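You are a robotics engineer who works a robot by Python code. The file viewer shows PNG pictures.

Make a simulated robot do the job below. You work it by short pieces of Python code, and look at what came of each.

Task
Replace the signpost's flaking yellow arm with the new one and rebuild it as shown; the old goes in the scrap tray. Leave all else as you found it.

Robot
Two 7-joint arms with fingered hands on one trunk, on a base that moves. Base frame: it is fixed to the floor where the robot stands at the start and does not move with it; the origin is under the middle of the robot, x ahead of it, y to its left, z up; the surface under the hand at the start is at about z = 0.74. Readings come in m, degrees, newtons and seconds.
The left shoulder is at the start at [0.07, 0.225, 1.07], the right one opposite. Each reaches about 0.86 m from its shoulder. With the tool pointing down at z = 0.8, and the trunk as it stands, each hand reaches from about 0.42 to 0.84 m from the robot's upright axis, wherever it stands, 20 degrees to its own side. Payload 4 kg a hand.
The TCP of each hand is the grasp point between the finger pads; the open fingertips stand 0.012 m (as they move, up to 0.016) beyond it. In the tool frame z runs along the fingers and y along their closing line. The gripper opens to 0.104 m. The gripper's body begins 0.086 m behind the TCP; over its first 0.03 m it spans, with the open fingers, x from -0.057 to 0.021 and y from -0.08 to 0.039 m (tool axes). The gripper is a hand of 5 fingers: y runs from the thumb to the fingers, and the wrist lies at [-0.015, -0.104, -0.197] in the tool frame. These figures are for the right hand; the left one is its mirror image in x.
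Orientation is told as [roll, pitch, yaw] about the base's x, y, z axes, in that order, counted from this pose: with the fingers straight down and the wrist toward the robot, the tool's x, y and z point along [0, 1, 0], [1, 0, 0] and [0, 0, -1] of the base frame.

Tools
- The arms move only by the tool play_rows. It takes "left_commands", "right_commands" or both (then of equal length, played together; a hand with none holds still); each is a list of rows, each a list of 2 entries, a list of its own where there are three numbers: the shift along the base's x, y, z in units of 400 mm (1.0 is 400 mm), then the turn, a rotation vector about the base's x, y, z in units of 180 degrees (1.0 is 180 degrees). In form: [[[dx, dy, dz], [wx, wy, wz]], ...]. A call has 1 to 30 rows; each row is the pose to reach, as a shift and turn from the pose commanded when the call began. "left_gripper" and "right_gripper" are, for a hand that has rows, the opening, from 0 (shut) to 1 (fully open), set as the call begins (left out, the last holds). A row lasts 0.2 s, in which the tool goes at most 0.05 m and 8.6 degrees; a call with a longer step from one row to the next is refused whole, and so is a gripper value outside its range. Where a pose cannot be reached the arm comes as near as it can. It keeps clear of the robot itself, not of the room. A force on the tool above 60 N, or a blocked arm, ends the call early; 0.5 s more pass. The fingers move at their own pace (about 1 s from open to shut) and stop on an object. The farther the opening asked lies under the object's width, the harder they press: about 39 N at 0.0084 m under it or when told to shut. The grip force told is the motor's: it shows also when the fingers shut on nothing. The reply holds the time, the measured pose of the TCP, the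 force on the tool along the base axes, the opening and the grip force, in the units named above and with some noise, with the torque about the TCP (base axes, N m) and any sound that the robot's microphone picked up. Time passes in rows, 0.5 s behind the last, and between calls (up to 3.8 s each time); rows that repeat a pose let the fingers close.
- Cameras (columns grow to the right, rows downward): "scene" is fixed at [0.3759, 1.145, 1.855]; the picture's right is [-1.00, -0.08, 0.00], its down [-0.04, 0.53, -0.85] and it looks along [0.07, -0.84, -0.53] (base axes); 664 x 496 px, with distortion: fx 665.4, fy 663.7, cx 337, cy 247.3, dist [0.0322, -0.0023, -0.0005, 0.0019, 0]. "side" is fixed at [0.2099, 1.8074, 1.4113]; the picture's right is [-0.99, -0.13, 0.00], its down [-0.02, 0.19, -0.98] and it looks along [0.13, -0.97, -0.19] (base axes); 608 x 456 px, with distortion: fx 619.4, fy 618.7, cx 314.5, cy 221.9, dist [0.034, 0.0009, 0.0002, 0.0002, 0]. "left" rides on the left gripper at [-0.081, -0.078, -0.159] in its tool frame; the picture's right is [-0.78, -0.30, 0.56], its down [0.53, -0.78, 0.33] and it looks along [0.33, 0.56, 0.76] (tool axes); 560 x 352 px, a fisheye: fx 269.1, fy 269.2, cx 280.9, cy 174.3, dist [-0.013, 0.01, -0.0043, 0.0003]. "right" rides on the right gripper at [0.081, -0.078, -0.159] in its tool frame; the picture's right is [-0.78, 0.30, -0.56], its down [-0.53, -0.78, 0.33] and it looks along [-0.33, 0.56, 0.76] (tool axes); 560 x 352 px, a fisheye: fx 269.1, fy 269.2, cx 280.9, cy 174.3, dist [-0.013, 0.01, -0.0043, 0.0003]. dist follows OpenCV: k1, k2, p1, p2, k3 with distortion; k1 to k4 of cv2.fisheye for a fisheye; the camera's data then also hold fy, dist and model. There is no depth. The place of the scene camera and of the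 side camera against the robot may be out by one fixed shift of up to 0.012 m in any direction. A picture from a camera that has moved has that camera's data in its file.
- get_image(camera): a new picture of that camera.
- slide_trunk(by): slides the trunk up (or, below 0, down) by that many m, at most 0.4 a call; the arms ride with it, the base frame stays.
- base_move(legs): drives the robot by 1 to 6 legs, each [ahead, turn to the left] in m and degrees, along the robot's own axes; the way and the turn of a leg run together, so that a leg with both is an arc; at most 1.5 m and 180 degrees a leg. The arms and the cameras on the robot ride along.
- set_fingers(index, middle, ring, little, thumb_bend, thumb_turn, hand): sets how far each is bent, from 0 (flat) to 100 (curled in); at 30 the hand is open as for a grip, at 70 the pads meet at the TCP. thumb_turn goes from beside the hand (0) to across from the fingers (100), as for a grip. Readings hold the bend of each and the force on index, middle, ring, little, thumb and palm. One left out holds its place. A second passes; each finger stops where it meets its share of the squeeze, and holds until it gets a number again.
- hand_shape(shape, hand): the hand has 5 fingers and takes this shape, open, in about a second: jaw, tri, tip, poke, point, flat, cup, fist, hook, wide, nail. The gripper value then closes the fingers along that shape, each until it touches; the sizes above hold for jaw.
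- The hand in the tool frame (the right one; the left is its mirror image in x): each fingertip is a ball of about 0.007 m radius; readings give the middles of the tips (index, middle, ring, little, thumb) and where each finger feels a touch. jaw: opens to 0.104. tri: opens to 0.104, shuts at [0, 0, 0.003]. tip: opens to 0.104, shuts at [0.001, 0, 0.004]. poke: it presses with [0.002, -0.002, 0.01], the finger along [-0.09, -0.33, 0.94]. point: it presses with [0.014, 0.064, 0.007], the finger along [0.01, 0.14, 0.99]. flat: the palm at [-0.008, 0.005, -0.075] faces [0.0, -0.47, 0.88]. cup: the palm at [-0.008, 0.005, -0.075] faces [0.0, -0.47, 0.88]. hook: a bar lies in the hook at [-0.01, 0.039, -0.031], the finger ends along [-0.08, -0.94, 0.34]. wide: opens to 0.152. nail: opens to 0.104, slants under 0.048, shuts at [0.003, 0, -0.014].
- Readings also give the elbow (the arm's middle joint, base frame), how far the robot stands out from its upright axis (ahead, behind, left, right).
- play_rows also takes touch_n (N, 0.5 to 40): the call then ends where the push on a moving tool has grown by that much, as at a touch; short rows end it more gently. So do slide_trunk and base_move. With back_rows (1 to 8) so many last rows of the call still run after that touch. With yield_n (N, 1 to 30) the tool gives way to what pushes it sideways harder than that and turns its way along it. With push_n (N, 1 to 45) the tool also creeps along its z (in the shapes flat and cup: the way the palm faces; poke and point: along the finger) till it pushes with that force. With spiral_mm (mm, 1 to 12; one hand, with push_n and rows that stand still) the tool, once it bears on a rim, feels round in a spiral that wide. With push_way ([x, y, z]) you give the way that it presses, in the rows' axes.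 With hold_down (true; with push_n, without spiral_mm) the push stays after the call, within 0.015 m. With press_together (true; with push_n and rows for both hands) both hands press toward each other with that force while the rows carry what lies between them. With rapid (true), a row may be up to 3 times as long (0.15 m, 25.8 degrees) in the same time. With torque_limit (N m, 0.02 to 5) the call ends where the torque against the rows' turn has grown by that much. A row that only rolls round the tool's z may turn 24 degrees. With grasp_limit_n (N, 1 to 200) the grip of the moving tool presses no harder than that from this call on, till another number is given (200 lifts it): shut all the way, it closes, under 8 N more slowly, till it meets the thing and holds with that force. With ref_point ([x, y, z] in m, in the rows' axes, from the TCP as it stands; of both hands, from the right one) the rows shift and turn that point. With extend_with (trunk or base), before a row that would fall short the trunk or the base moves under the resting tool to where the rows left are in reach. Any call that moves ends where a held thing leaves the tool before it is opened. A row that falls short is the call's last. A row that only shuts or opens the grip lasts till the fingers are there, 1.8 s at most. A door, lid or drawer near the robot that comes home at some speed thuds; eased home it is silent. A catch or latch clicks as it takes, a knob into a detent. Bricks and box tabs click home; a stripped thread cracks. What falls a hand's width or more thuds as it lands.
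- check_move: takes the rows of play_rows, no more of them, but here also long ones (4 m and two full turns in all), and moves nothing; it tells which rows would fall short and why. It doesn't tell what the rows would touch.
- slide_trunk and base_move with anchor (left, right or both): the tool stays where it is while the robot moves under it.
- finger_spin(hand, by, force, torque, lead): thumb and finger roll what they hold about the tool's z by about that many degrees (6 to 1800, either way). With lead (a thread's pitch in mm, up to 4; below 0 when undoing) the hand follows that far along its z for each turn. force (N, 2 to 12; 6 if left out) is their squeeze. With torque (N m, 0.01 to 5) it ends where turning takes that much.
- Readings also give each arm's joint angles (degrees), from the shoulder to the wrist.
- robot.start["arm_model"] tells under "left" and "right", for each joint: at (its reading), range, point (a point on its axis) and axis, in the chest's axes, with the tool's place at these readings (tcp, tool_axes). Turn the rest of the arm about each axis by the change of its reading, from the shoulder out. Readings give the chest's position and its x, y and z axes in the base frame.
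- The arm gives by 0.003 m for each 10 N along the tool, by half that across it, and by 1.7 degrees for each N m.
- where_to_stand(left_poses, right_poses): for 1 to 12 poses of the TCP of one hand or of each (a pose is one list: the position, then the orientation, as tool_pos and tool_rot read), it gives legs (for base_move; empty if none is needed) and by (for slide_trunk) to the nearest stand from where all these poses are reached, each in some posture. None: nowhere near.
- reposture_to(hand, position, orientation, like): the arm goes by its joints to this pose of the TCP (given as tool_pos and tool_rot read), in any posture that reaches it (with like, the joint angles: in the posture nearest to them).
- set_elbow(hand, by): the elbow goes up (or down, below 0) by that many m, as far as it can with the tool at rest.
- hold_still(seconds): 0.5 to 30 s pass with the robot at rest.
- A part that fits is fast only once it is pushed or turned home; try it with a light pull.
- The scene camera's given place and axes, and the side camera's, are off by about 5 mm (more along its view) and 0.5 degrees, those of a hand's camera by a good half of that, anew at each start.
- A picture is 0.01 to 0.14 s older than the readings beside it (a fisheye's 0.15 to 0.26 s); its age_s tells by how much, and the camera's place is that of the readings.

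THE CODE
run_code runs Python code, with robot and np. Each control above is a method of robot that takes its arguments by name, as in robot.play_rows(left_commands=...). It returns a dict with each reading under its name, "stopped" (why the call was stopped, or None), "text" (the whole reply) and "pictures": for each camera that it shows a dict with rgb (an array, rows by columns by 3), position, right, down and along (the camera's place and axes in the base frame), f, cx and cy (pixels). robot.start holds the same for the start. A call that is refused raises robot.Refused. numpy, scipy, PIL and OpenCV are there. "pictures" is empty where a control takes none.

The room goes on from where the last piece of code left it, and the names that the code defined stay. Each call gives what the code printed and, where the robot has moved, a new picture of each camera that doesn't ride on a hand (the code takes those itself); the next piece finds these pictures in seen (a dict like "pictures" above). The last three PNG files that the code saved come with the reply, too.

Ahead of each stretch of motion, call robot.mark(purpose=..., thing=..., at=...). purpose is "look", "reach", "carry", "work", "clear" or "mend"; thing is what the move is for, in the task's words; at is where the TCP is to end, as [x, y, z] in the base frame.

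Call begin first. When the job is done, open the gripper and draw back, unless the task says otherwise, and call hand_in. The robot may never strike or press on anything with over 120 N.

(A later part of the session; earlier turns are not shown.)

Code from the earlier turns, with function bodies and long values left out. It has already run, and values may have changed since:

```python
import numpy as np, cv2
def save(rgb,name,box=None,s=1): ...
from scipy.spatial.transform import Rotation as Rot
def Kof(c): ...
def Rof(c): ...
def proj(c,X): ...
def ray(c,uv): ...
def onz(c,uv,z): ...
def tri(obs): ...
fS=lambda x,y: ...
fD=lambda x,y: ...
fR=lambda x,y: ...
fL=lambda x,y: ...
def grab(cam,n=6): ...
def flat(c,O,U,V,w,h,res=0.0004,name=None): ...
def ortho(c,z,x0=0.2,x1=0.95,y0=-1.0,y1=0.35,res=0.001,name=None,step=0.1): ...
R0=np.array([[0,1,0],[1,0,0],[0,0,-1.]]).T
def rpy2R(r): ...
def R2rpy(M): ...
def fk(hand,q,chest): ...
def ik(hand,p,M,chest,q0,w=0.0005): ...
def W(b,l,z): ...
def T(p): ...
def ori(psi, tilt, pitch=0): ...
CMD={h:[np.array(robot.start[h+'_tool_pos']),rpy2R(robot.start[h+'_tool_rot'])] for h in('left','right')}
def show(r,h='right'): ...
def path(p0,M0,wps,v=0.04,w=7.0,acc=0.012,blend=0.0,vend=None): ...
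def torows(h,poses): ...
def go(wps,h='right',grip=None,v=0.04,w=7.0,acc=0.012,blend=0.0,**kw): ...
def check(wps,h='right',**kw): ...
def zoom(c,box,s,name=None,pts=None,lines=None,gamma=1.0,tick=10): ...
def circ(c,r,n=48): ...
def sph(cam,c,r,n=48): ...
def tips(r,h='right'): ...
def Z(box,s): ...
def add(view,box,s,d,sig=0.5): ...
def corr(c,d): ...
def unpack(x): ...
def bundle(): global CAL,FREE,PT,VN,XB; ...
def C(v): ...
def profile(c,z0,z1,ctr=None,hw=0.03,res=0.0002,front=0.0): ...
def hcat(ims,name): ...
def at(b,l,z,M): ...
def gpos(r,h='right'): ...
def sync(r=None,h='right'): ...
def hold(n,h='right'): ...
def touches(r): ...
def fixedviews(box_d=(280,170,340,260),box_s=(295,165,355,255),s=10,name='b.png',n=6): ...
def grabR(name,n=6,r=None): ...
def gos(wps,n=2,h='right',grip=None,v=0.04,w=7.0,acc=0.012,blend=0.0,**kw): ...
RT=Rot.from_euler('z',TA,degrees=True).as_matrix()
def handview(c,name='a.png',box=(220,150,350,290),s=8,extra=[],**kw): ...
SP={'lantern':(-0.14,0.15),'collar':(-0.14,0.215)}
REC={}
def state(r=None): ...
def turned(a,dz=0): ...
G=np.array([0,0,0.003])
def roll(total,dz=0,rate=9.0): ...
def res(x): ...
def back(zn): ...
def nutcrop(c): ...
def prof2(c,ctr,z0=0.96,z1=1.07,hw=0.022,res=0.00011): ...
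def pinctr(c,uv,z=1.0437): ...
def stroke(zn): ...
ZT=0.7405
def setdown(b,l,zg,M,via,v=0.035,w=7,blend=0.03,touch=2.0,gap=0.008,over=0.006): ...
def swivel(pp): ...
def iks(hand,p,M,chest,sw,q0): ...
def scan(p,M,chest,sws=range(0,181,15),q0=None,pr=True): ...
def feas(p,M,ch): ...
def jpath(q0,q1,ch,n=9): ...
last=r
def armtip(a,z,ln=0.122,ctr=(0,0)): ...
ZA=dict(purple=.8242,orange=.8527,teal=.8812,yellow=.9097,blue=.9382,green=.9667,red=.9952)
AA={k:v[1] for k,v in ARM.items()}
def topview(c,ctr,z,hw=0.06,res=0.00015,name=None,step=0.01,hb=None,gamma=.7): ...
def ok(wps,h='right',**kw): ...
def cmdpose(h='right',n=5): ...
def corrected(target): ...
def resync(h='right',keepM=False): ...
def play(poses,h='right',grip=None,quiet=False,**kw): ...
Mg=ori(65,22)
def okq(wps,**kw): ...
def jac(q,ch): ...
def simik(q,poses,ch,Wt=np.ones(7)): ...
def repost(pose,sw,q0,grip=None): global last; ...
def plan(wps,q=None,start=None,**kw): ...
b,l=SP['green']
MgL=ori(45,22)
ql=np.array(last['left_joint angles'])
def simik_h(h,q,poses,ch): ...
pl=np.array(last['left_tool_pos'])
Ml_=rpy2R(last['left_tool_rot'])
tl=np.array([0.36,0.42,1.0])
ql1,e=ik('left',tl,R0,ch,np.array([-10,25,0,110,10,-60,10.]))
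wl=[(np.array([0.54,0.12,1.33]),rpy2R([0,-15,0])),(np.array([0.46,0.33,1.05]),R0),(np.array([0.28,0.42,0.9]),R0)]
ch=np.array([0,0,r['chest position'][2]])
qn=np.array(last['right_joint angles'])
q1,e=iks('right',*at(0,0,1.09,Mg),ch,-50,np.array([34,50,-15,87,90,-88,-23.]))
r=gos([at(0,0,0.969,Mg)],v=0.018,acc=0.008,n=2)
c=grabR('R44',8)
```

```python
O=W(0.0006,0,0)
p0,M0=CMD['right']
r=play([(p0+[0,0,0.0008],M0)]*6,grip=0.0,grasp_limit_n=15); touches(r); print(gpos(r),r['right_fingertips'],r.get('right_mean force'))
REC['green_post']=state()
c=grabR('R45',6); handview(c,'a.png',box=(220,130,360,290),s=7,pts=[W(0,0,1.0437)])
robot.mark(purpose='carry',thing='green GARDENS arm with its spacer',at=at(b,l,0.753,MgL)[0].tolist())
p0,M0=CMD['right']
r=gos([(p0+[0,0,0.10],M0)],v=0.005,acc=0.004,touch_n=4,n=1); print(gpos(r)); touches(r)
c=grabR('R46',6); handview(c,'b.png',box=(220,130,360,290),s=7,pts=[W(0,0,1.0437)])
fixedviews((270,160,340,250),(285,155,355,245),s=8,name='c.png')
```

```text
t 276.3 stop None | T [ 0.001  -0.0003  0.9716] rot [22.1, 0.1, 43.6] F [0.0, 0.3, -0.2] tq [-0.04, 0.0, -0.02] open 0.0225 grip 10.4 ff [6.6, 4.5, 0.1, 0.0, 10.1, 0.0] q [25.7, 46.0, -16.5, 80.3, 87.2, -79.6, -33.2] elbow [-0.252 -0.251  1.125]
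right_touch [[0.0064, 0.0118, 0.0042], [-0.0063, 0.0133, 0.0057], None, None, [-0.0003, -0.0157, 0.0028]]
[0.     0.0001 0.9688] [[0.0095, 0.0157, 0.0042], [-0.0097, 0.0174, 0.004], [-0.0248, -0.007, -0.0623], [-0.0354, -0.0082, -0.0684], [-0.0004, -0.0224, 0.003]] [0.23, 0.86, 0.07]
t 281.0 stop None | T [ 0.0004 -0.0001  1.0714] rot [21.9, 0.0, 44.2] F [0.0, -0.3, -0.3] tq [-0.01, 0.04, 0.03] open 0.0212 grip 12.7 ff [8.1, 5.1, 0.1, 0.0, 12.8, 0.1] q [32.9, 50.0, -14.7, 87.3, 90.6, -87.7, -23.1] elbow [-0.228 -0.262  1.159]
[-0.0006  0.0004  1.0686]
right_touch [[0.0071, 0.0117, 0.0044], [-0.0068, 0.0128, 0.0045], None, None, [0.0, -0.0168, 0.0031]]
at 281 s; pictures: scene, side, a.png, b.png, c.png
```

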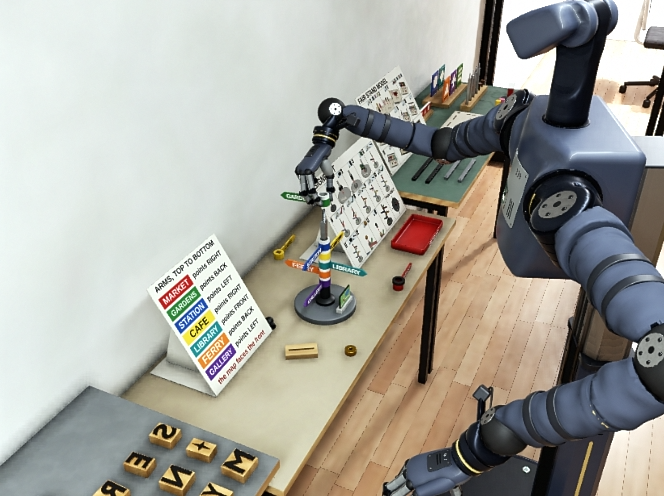

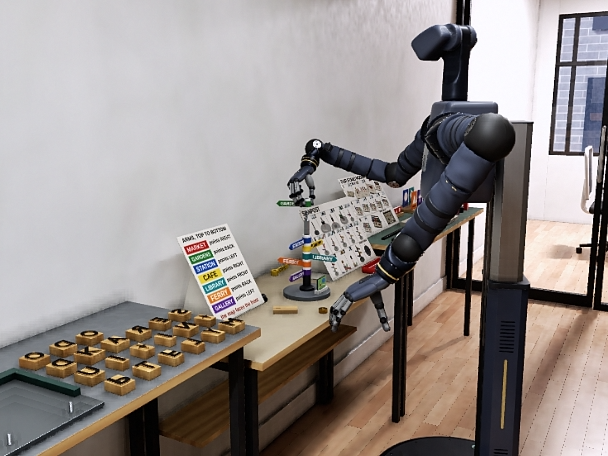

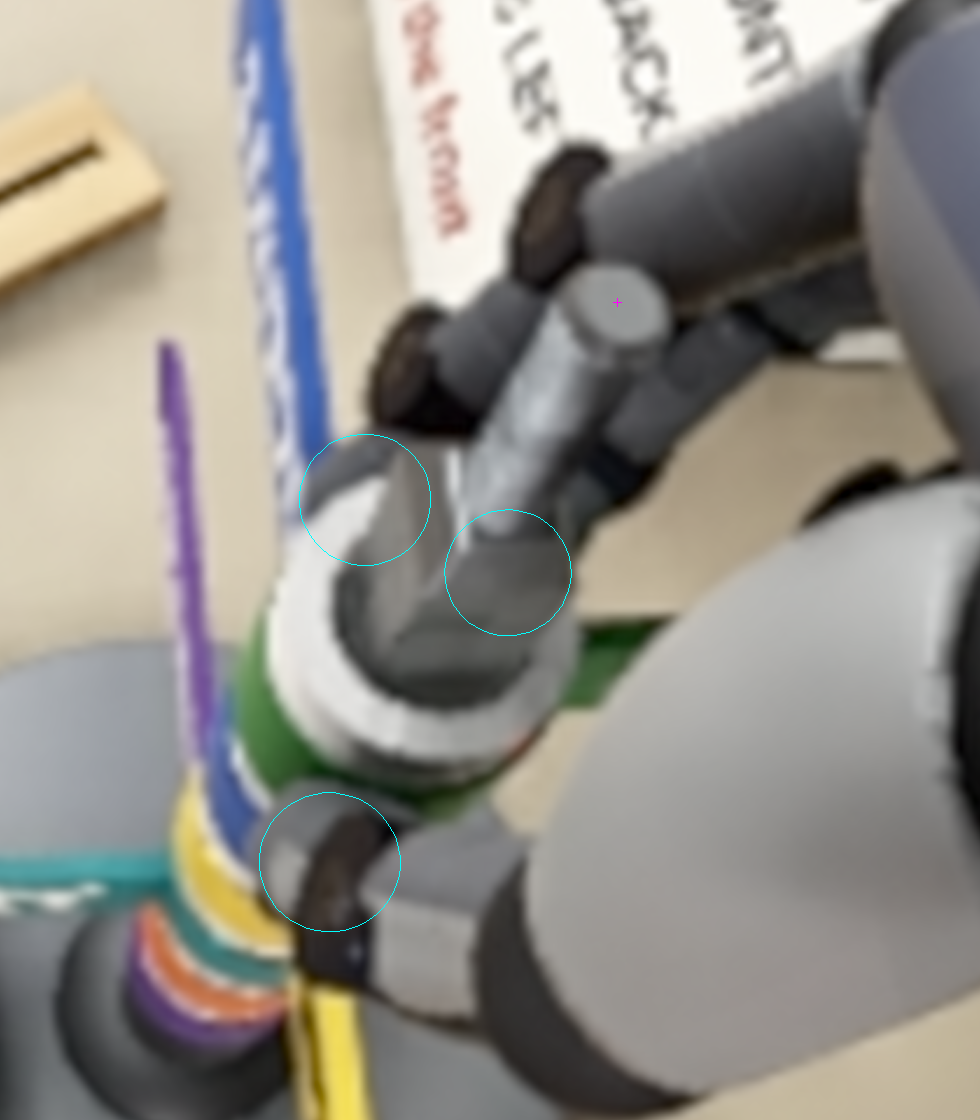

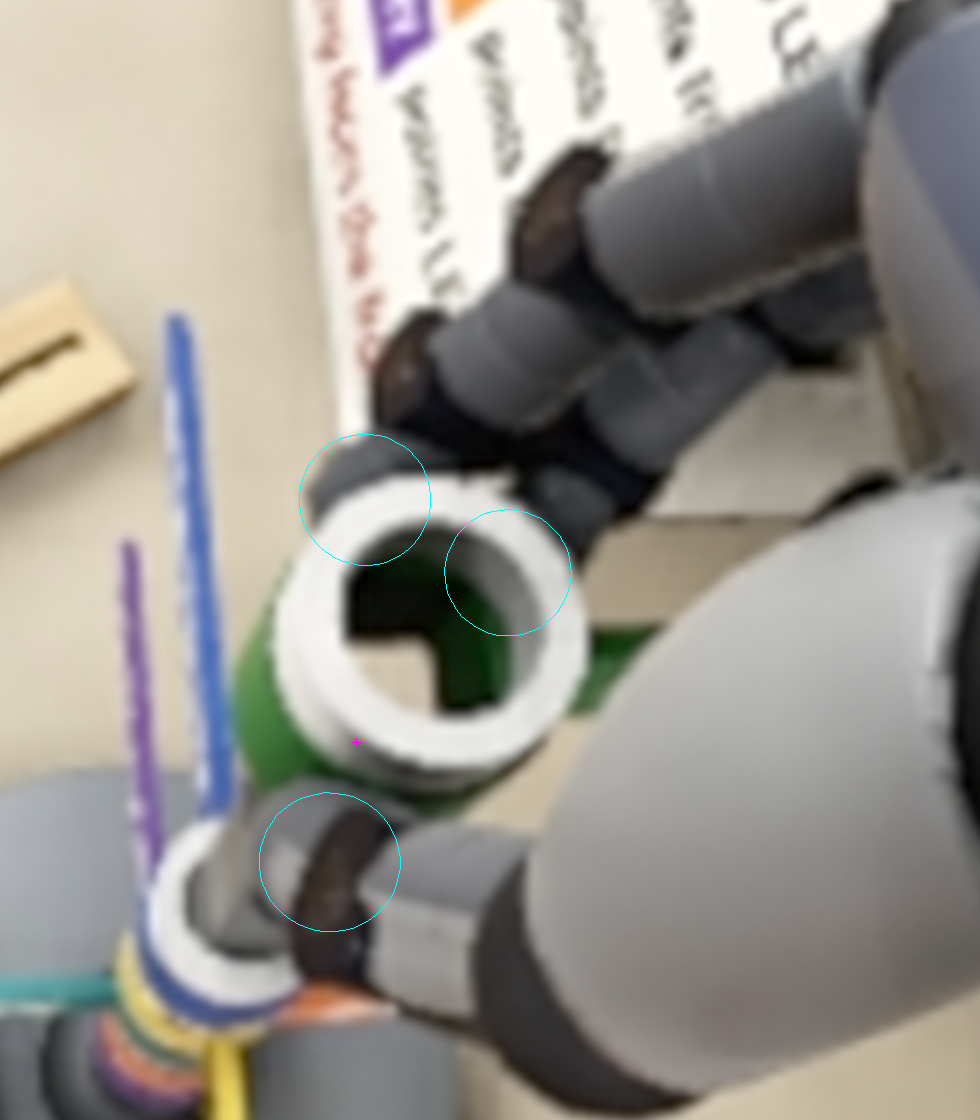

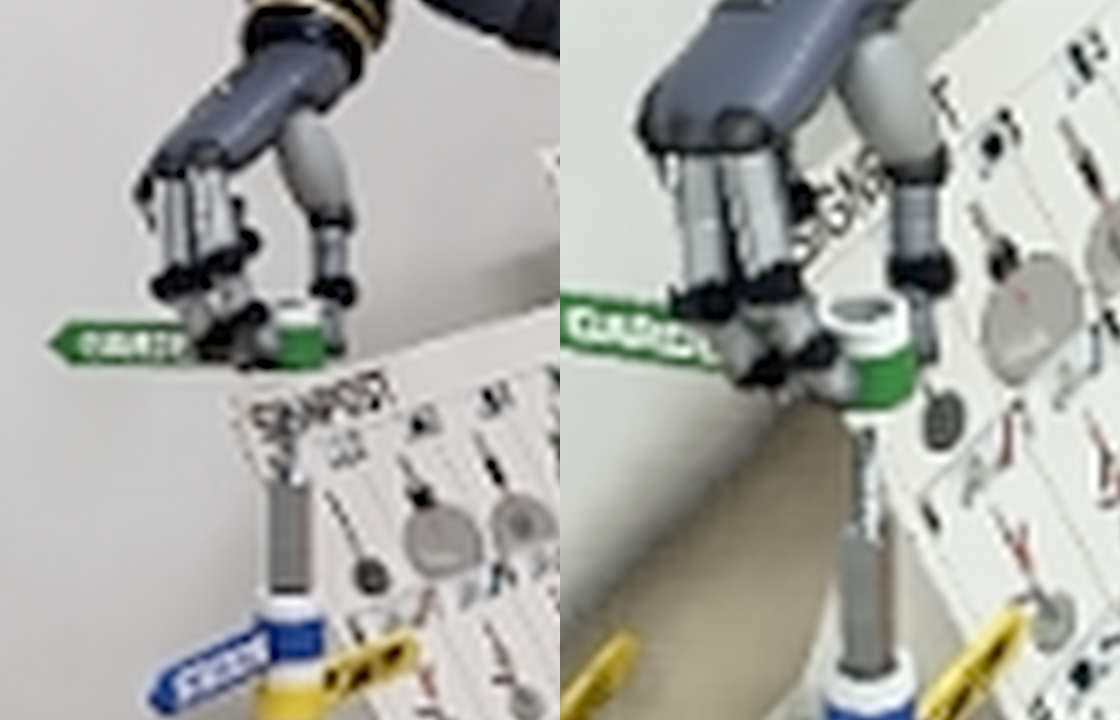

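```python
via=[at(-0.03,0.1,1.078,ori(58,22)),at(b,l,1.0,MgL),at(b,l,0.9,MgL)]
Q=plan(via+[at(b,l,.752,MgL)],v=0.03,blend=0.03); assert ok(via+[at(b,l,.752,MgL)],v=0.03,blend=0.03)
r=setdown(b,l,ZT+0.012,MgL,via,v=0.03,blend=0.03)
c=grabR('R47',6); handview(c,'a.png',box=(220,130,360,290),s=7)
fixedviews((200,280,290,350),(230,330,320,400),s=7)
```

```text
rows 22 margin [ 96.  29. 101.  42.  74.  28. 146.] q2max 50.0 end [ 31.   6. -46.  50.  51. -33.  -2.] maxstep 7.0 err 0.0 sw -34
t 285.7 stop None | T [-0.0754  0.3284  0.7637] rot [22.2, 0.0, 24.1] F [0.0, 0.5, 0.0] tq [0.02, -0.01, 0.01] open 0.0203 grip 15.4 ff [8.6, 6.2, 0.1, 0.0, 14.1, 0.0] q [30.0, 6.3, -45.0, 52.8, 49.8, -34.7, -0.6] elbow [-0.269 -0.032  1.045]
t 287.4 stop stopped in row 6 (right hand): the force on the tool changed by as much as was asked; the commanded pose now lies on the row's line, as far along as the tool got | T [-0.0744  0.3299  0.7565] rot [22.1, -0.1, 24.0] F [0.2, -0.1, 1.1] tq [-0.03, -0.05, -0.01] open 0.0211 grip 11.1 ff [7.6, 6.8, 0.0, 0.0, 11.1, 0.0] q [30.4, 5.4, -45.0, 50.1, 51.1, -33.3, -2.7] elbow [-0.271 -0.029  1.051]
right_touch [[0.0068, 0.0121, 0.0038], [-0.0059, 0.0129, 0.0052], None, None, [0.0009, -0.0174, 0.0029]]
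G [-0.0752  0.3307  0.7537]
at 287 s; pictures: scene, side, a.png, b.png
```

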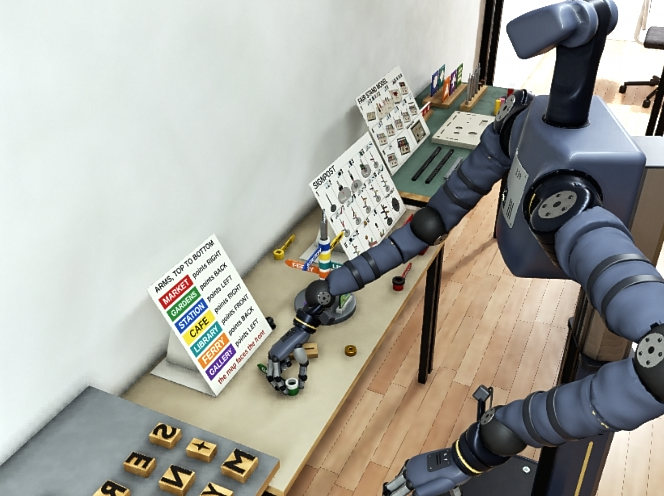

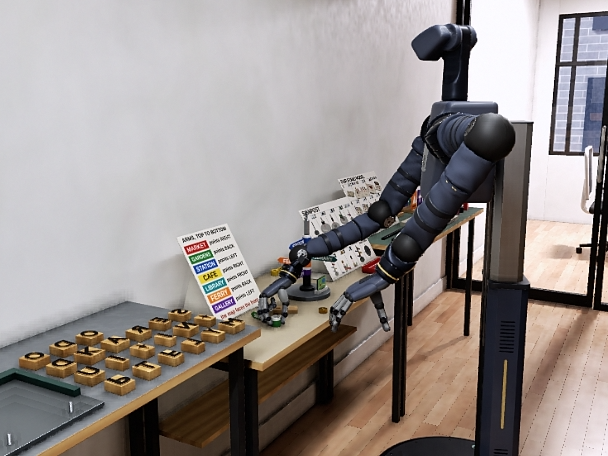

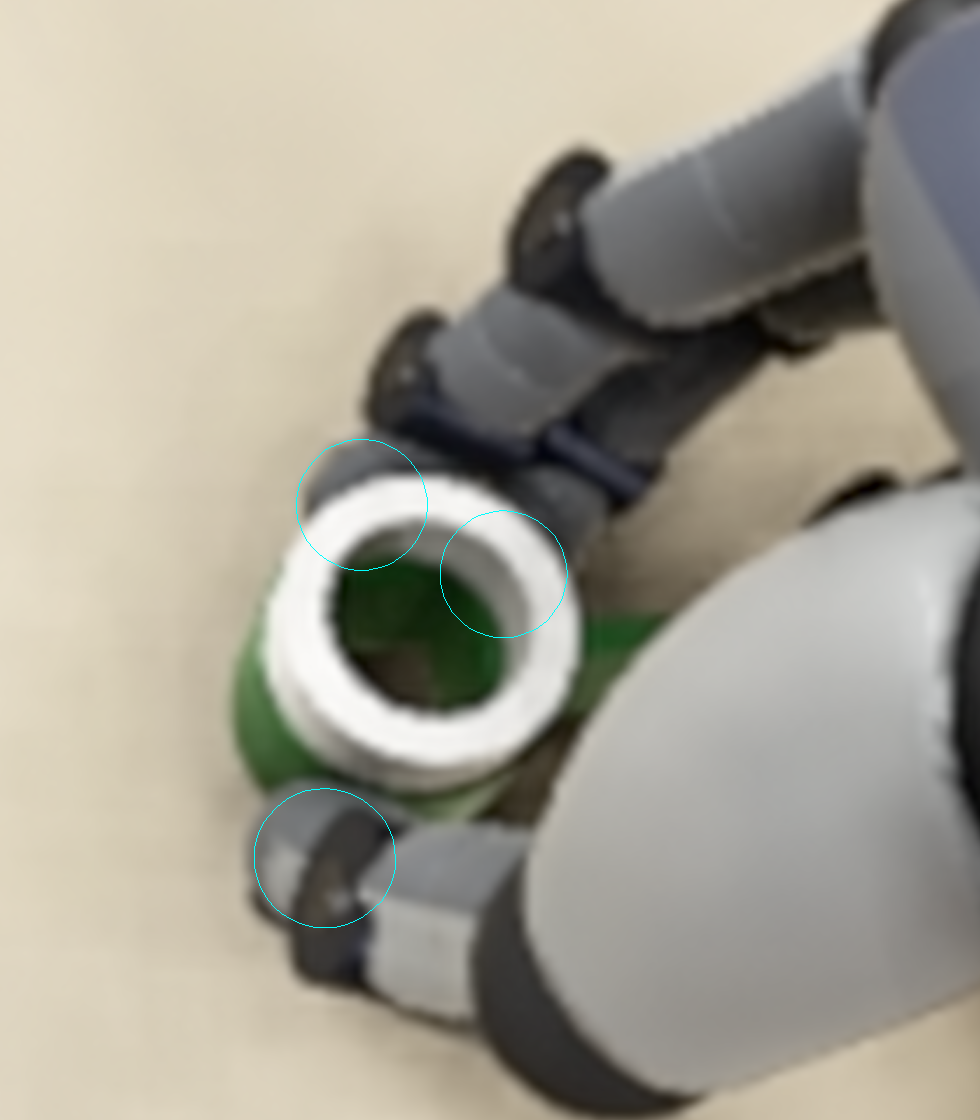

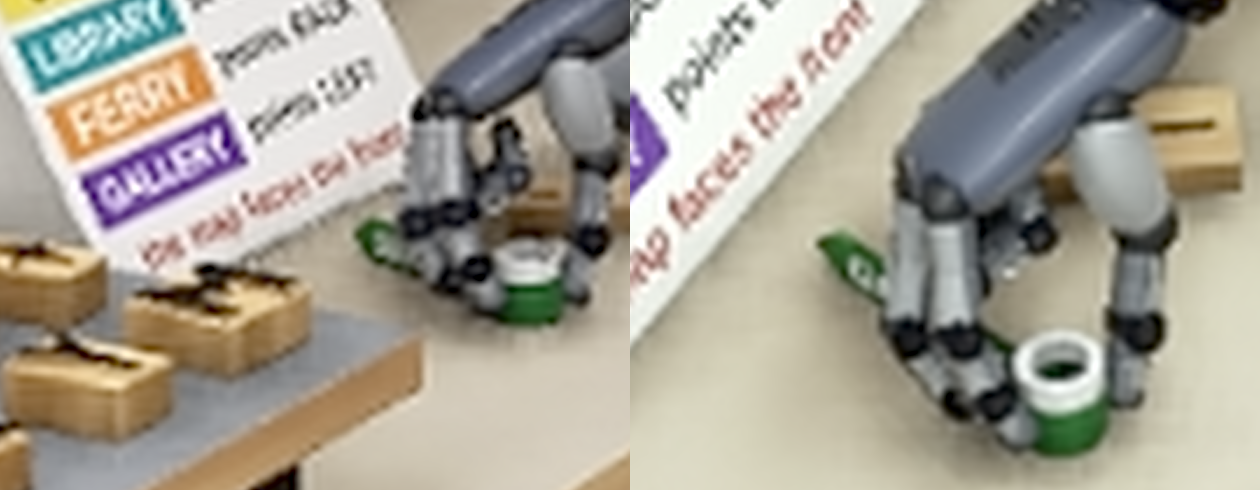

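```python
REC['green']=state(); REC['greenG']=gpos(last)
Mb=ori(12,27); SP['blue']=(-0.15,0.27)
robot.mark(purpose='reach',thing='blue STATION arm',at=at(0,0,0.941,Mb)[0].tolist())
g=T(CMD['right'][0]+CMD['right'][1]@G)
wps=[(*at(g[0],g[1],0.80,MgL),0.02),at(g[0],g[1]-0.03,0.98,ori(35,24)),at(-0.02,0.07,1.085,Mb),at(0,0,1.075,Mb)]
Q=plan(wps+[at(0,0,.941,Mb),at(0,0,1.075,Mb),at(-.15,.27,1.0,Mb),at(-.15,.27,.754,Mb)],blend=0.02); assert ok(wps+[at(0,0,0.941,Mb)],blend=0.02)
ps=path(*CMD['right'],wps,v=0.04,blend=0.02)
r=play(hold(2)+ps+[ps[-1]]*1,grip=0.47); print(gpos(r))
c=grabR('R48',6); zoom(c,(120,130,360,352),5,'a.png',pts=[armtip(AA[k],ZA[k]) for k in ZA if k not in('red','green')]+[W(0,0,1.0437)],lines=[circ(W(0,0,.9565),.0145)],gamma=.7)
fixedviews((200,280,290,350),(230,330,320,400),s=7)
```

```text
rows 39 margin [ 66.  30. 102.  17. 107.  33. 104.] q2max 48.0 end [  5.  12. -41.  83.  -7. -37.  68.] maxstep 8.0 err 0.0 sw -20
t 292.7 stop None | T [ 0.0012 -0.0031  1.0768] rot [27.2, 0.6, -8.9] F [0.0, -0.4, 0.2] tq [0.01, 0.04, -0.01] open 0.0495 grip 0.0 ff [0.0, 0.0, 0.0, 0.0, 0.1, 0.0] q [8.9, 48.6, 4.0, 114.8, 58.7, -73.4, 36.6] elbow [-0.303 -0.288  1.115]
[ 0.0009 -0.0017  1.0741]
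at 293 s; pictures: scene, side, a.png, b.png
```

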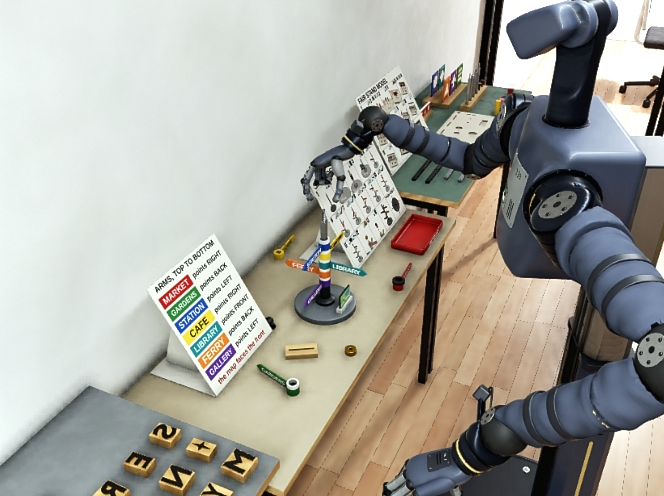

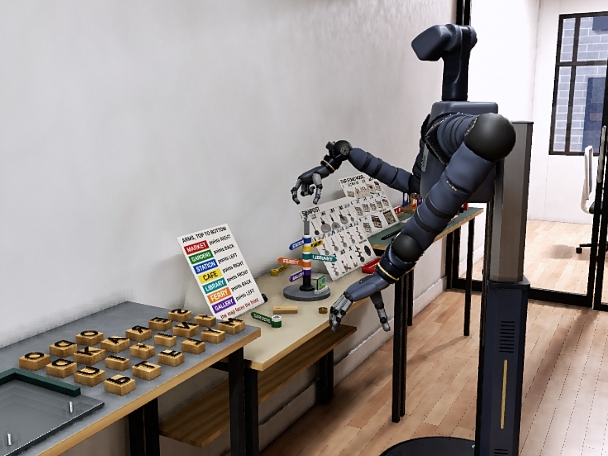

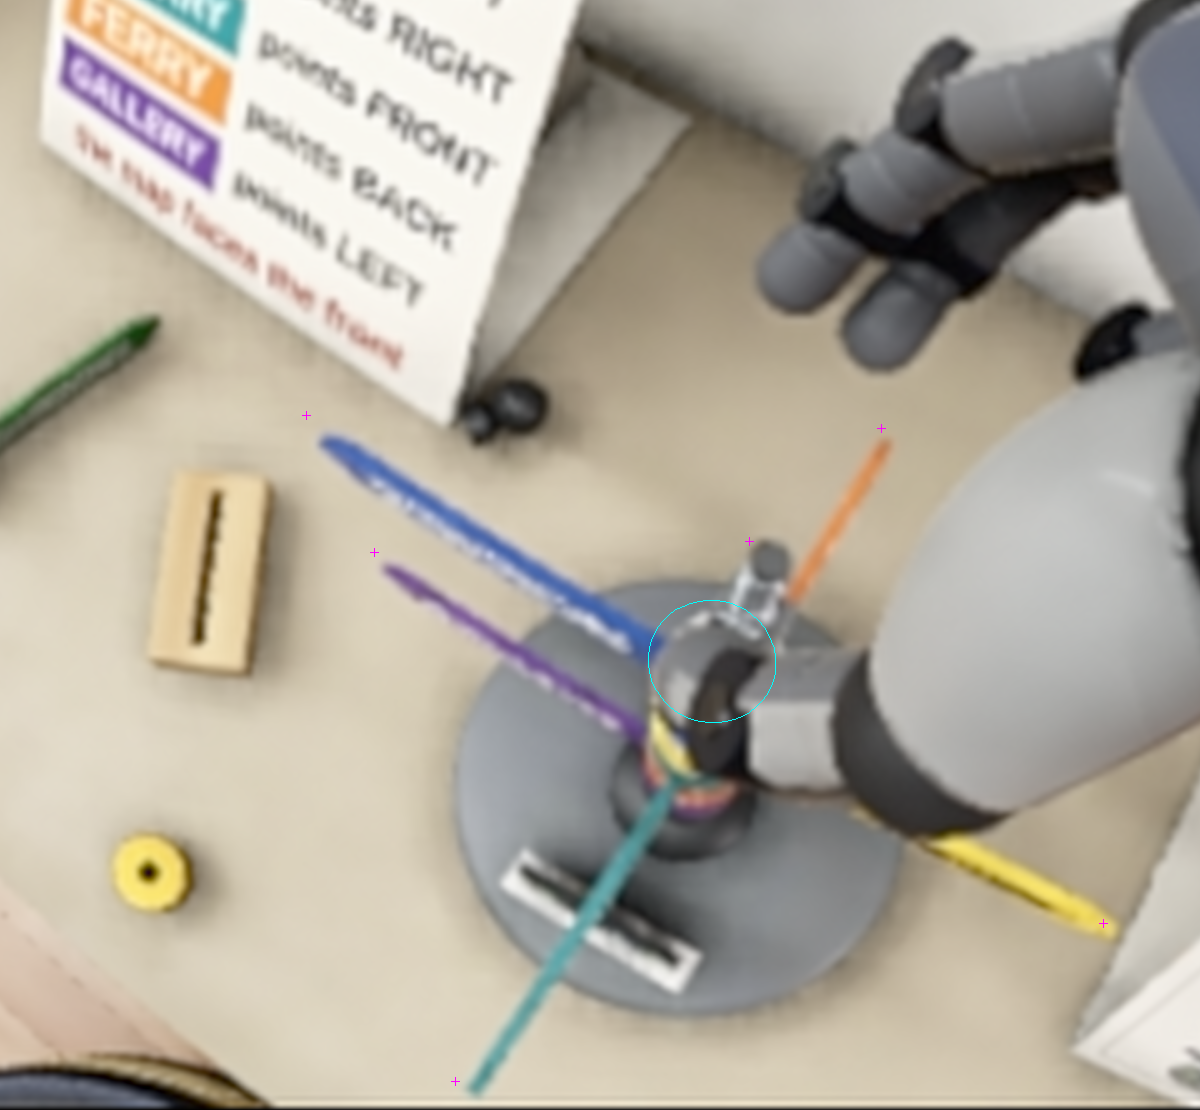

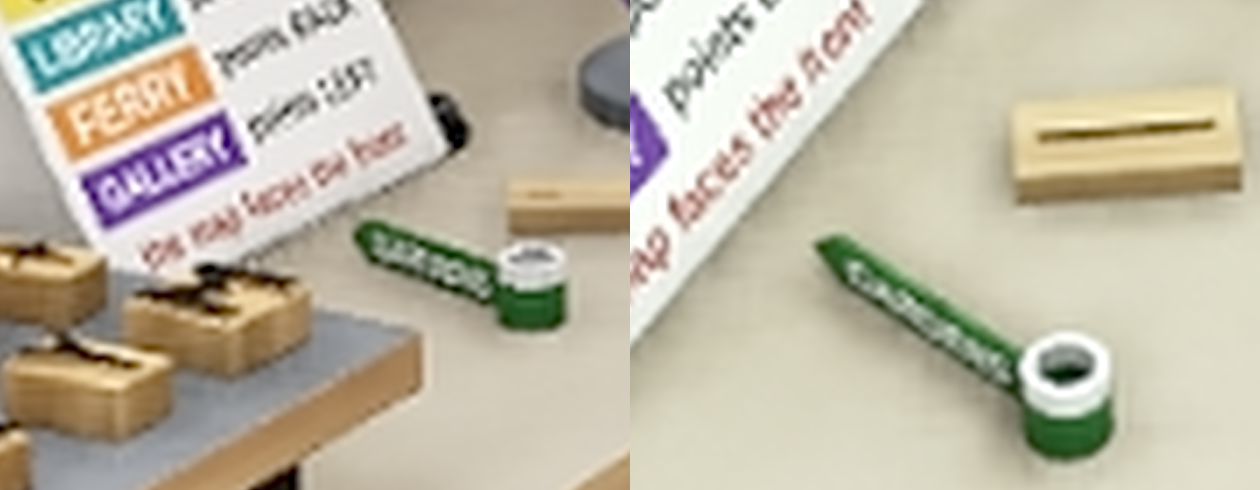

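```python
r=gos([at(0,0,0.941,Mb)],v=0.018,acc=0.008,n=3); print(gpos(r),r['right_fingertips'])
c=grabR('R49',8); handview(c,'a.png',box=(220,110,360,290),s=6,pts=[W(0,0,1.0437)],extra=[circ(W(0,0,.9565),.0148)]);
fixedviews((280,180,350,260),(295,175,365,255),s=9)
```

```text
t 295.2 stop None | T [ 0.0017 -0.0013  0.9447] rot [27.2, 0.6, -8.9] F [0.0, -0.1, 0.2] tq [0.02, 0.01, 0.01] open 0.0495 grip 0.1 ff [0.1, 0.0, 0.0, 0.0, 0.0, 0.0] q [-0.2, 40.8, -0.6, 103.7, 52.4, -56.7, 25.4] elbow [-0.349 -0.27   1.075]
[0.0014 0.0001 0.942 ] [[0.0092, 0.0324, 0.0042], [-0.0094, 0.0317, 0.004], [-0.0253, -0.0068, -0.0547], [-0.0359, -0.0076, -0.0618], [0.001, -0.0321, 0.0027]]
at 295 s; pictures: scene, side, a.png, b.png
```

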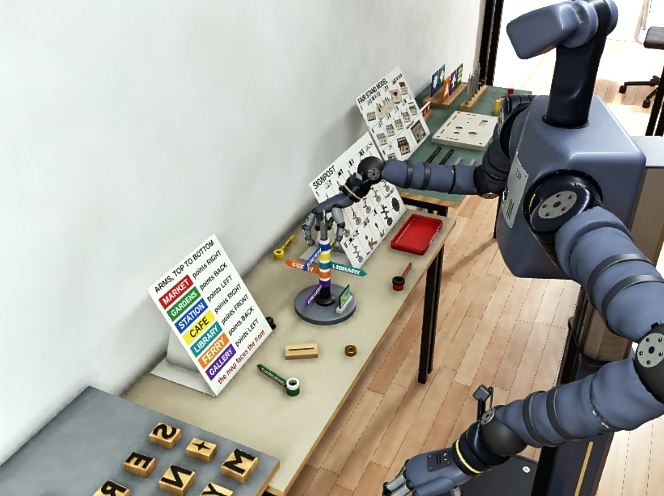

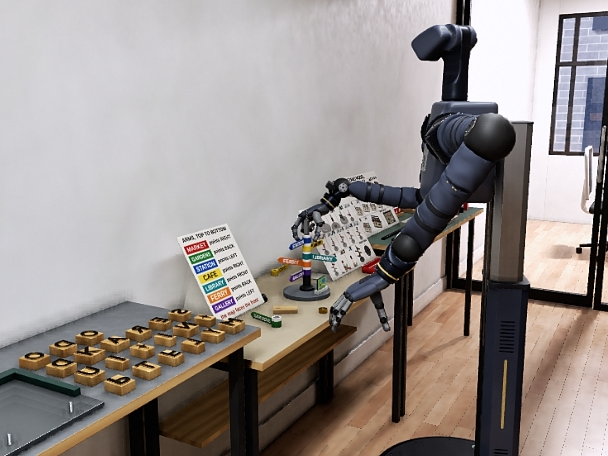

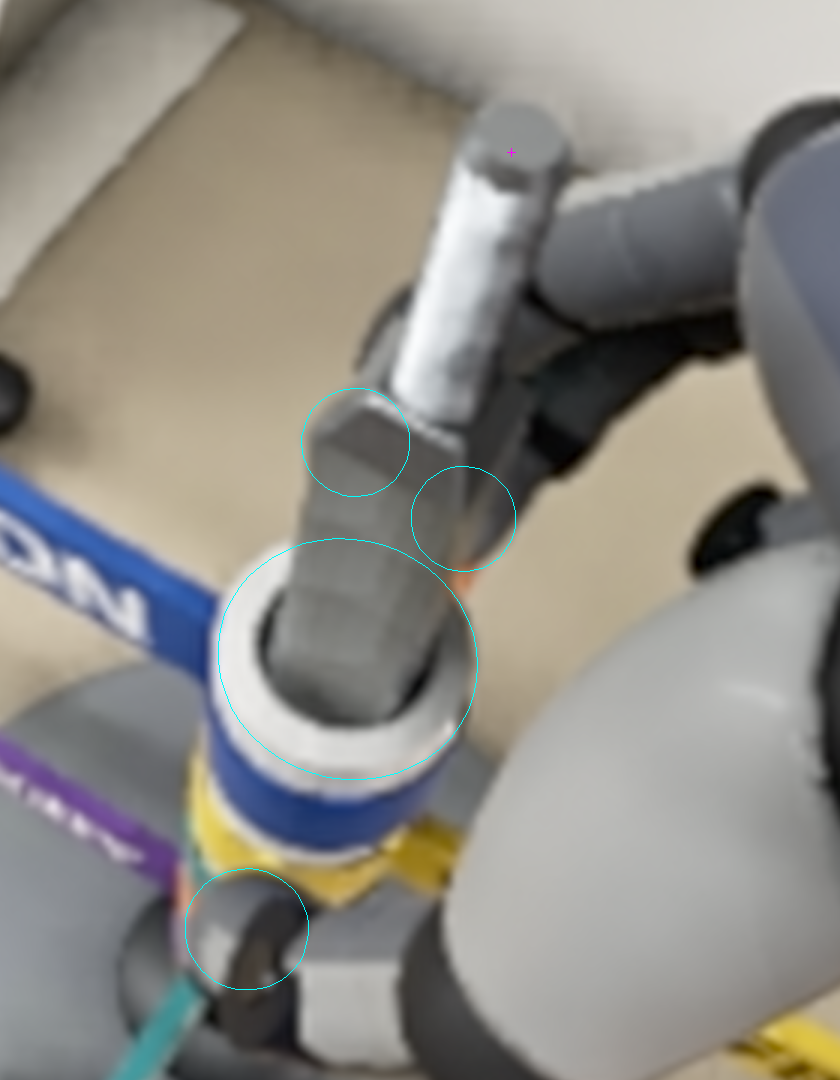

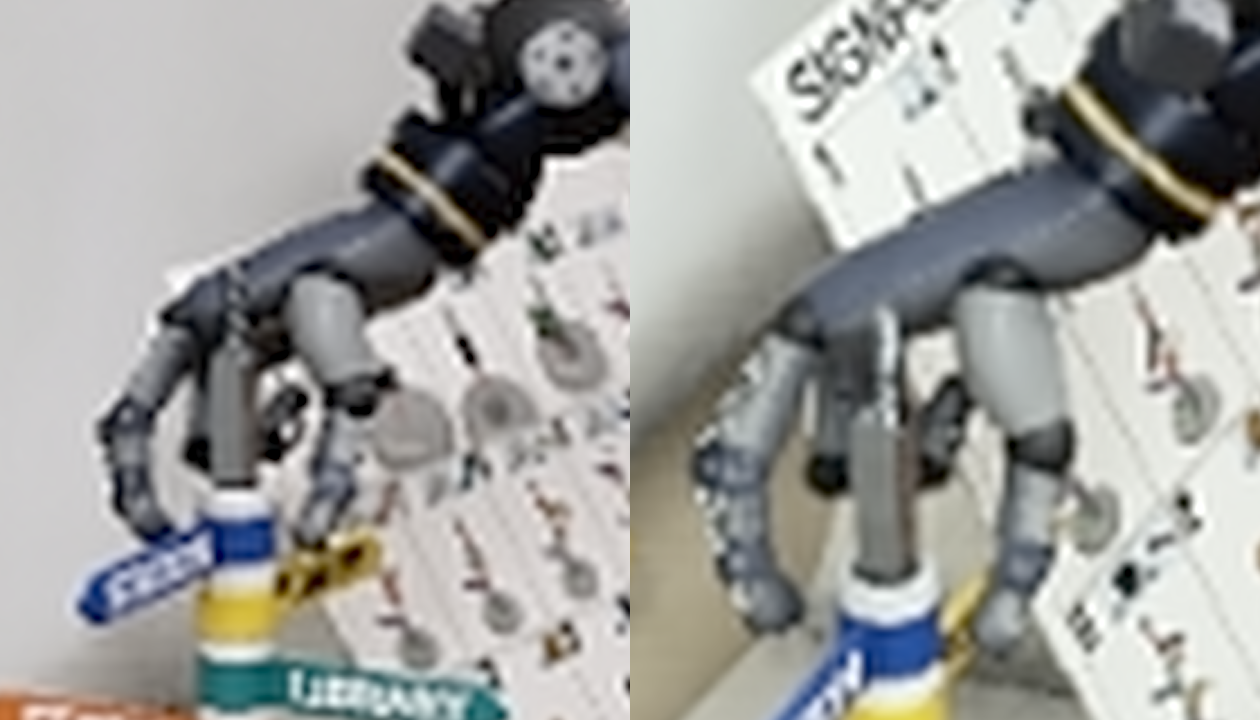

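```python
p0,M0=CMD['right']
r=play([(p0+RT@[-0.0005,0,-0.001],M0)]*6,grip=0.0,grasp_limit_n=15); touches(r); print(gpos(r),r['right_fingertips'],r.get('right_mean force'))
REC['blue_post']=state()
c=grabR('R50',6); handview(c,'a.png',box=(220,110,360,290),s=6,pts=[W(0,0,1.0437)])
b,l=SP['blue']
robot.mark(purpose='carry',thing='blue STATION arm with its spacer',at=at(b,l,0.754,Mb)[0].tolist())
p0,M0=CMD['right']
ps=path(p0,M0,[(p0+[0,0,0.128],M0)],v=0.005,acc=0.004); print(len(ps))
r=play(ps+[ps[-1]],touch_n=4); print(gpos(r)); touches(r)
c=grabR('R51',6); handview(c,'b.png',box=(220,110,360,290),s=6,pts=[W(0,0,1.0437)])
fixedviews((270,160,340,250),(285,155,355,245),s=8,name='c.png')
```

```text
t 296.9 stop None | T [ 0.0003 -0.0017  0.9433] rot [27.2, 0.6, -8.9] F [0.2, 0.9, -0.4] tq [0.04, 0.01, -0.02] open 0.0243 grip 15.6 ff [6.8, 5.5, 0.0, 0.1, 12.9, 0.0] q [-0.5, 40.8, -0.6, 103.7, 52.4, -56.6, 25.3] elbow [-0.352 -0.269  1.076]
right_touch [[0.0085, 0.0129, 0.0031], [-0.0082, 0.0144, 0.0045], None, None, [-0.0017, -0.0168, 0.0025]]
[-0.     -0.0004  0.9406] [[0.0093, 0.018, 0.0041], [-0.0087, 0.0188, 0.0031], [-0.0252, -0.0071, -0.058], [-0.036, -0.0082, -0.0637], [-0.0001, -0.0221, 0.0035]] [-0.2, -0.07, 0.02]
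27
t 302.6 stop None | T [-0.0003 -0.0007  1.0691] rot [27.2, 0.6, -9.0] F [-0.2, -0.5, 0.2] tq [-0.01, 0.01, 0.03] open 0.0224 grip 14.8 ff [7.8, 6.6, 0.1, 0.0, 14.3, 0.0] q [7.9, 47.9, 4.2, 114.9, 57.8, -72.8, 36.1] elbow [-0.309 -0.285  1.108]
[-0.0007  0.0007  1.0664]
right_touch [[0.0066, 0.0139, 0.0044], [-0.0078, 0.0137, 0.0039], None, None, [-0.001, -0.016, 0.0021]]
at 303 s; pictures: scene, side, a.png, b.png, c.png
```

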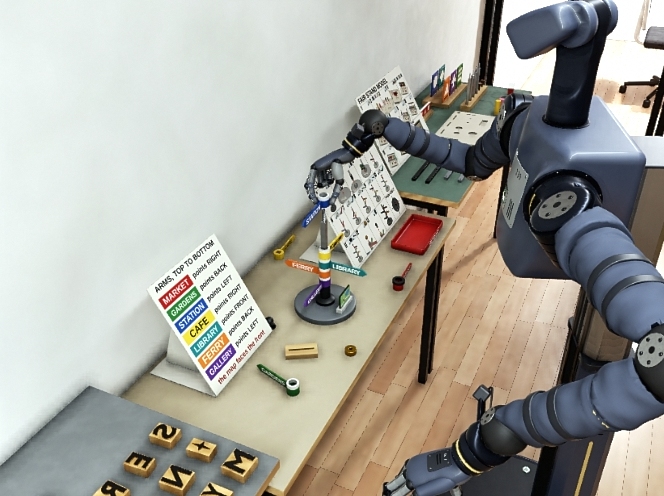

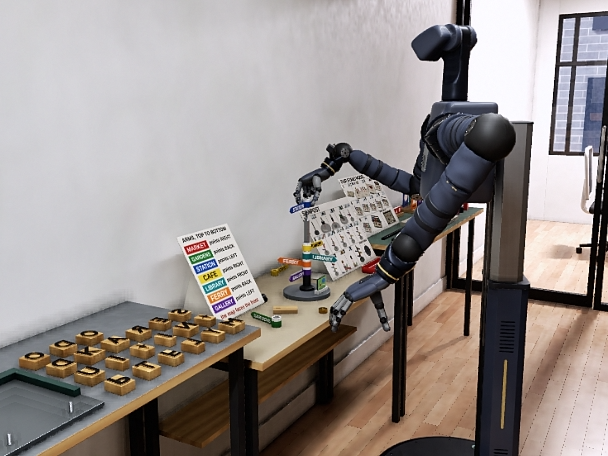

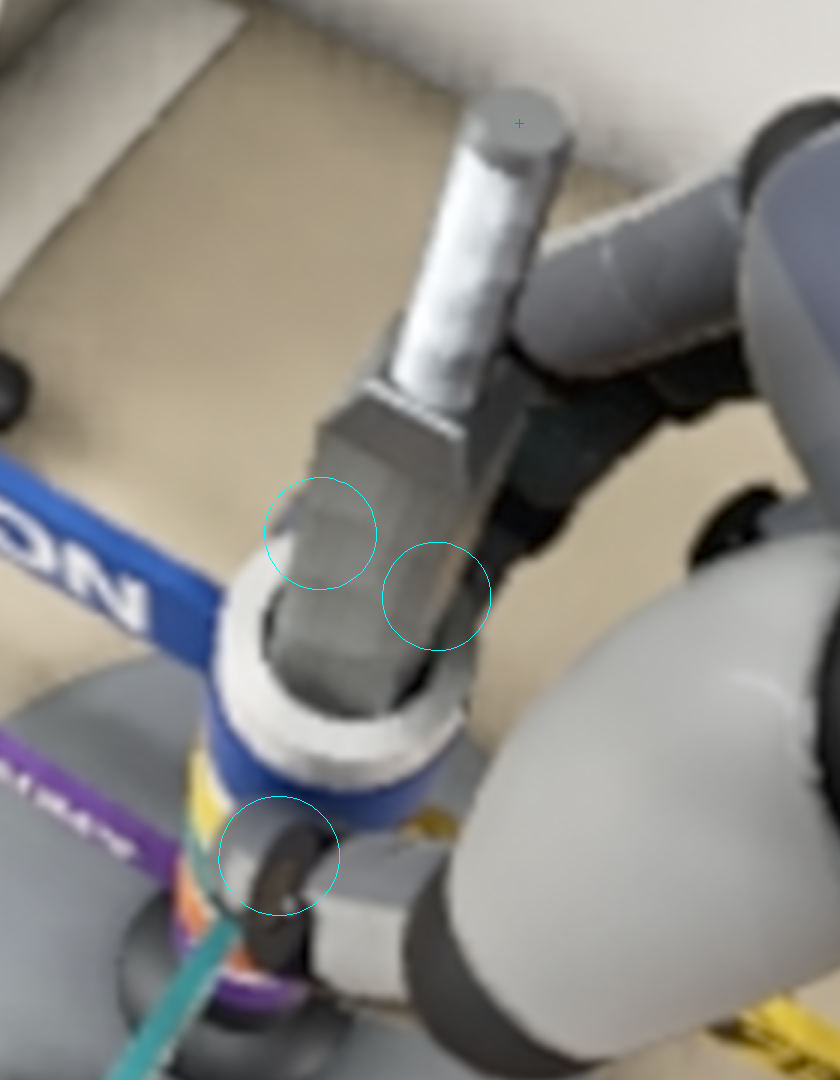

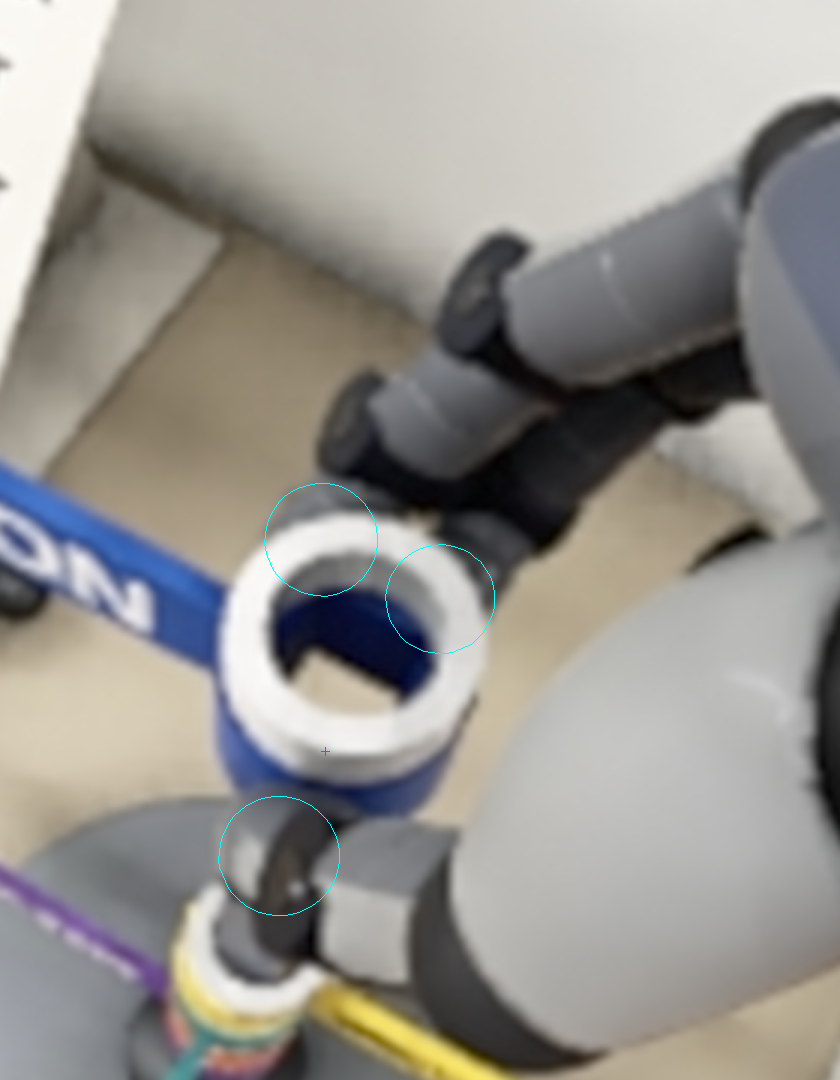

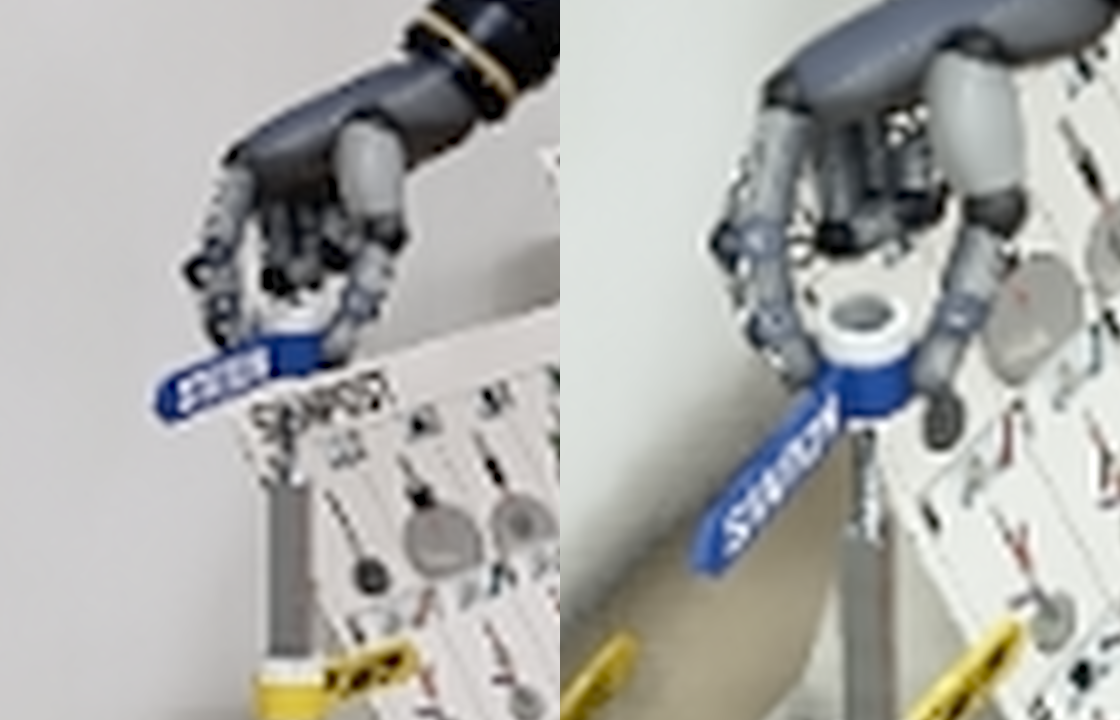

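```python
via=[at(-0.05,0.1,1.076,Mb),at(b,l,1.0,Mb),at(b,l,0.9,Mb)]
Q=plan(via+[at(b,l,.752,Mb)],v=0.03,blend=0.03); assert ok(via+[at(b,l,.752,Mb)],v=0.03,blend=0.03)
r=setdown(b,l,ZT+0.0135,Mb,via,v=0.03,blend=0.03)
c=grabR('R52',6); handview(c,'a.png',box=(220,110,360,290),s=6)
fixedviews((240,280,330,350),(260,330,350,410),s=7)
```

```text
rows 21 margin [ 71.  35. 105.  16. 108.  32. 102.] q2max 47.0 end [  5.  12. -42.  83.  -7. -37.  70.] maxstep 6.0 err 0.0 sw -22
t 307.2 stop None | T [-0.1515  0.27    0.7641] rot [27.2, 0.6, -8.9] F [0.6, 0.2, -0.6] tq [0.0, -0.02, 0.01] open 0.022 grip 14.9 ff [8.0, 6.3, 0.1, 0.1, 13.7, 0.0] q [5.8, 13.2, -42.7, 84.8, -5.7, -39.2, 69.1] elbow [-0.377 -0.117  1.005]
t 309.1 stop stopped in row 7 (right hand): the force on the tool changed by as much as was asked; the commanded pose now lies on the row's line, as far along as the tool got | T [-0.1501  0.2691  0.7564] rot [27.1, 0.5, -9.0] F [0.2, 0.1, 0.7] tq [-0.01, 0.0, -0.01] open 0.022 grip 15.2 ff [8.2, 7.2, 0.0, 0.0, 13.9, 0.1] q [5.7, 12.7, -42.5, 83.1, -6.3, -37.7, 69.2] elbow [-0.382 -0.113  1.007]
right_touch [[0.0073, 0.0125, 0.0036], [-0.0096, 0.0139, 0.0049], None, None, [-0.0015, -0.0159, 0.003]]
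G [-0.1504  0.2704  0.7537]
at 309 s; pictures: scene, side, a.png, b.png
```

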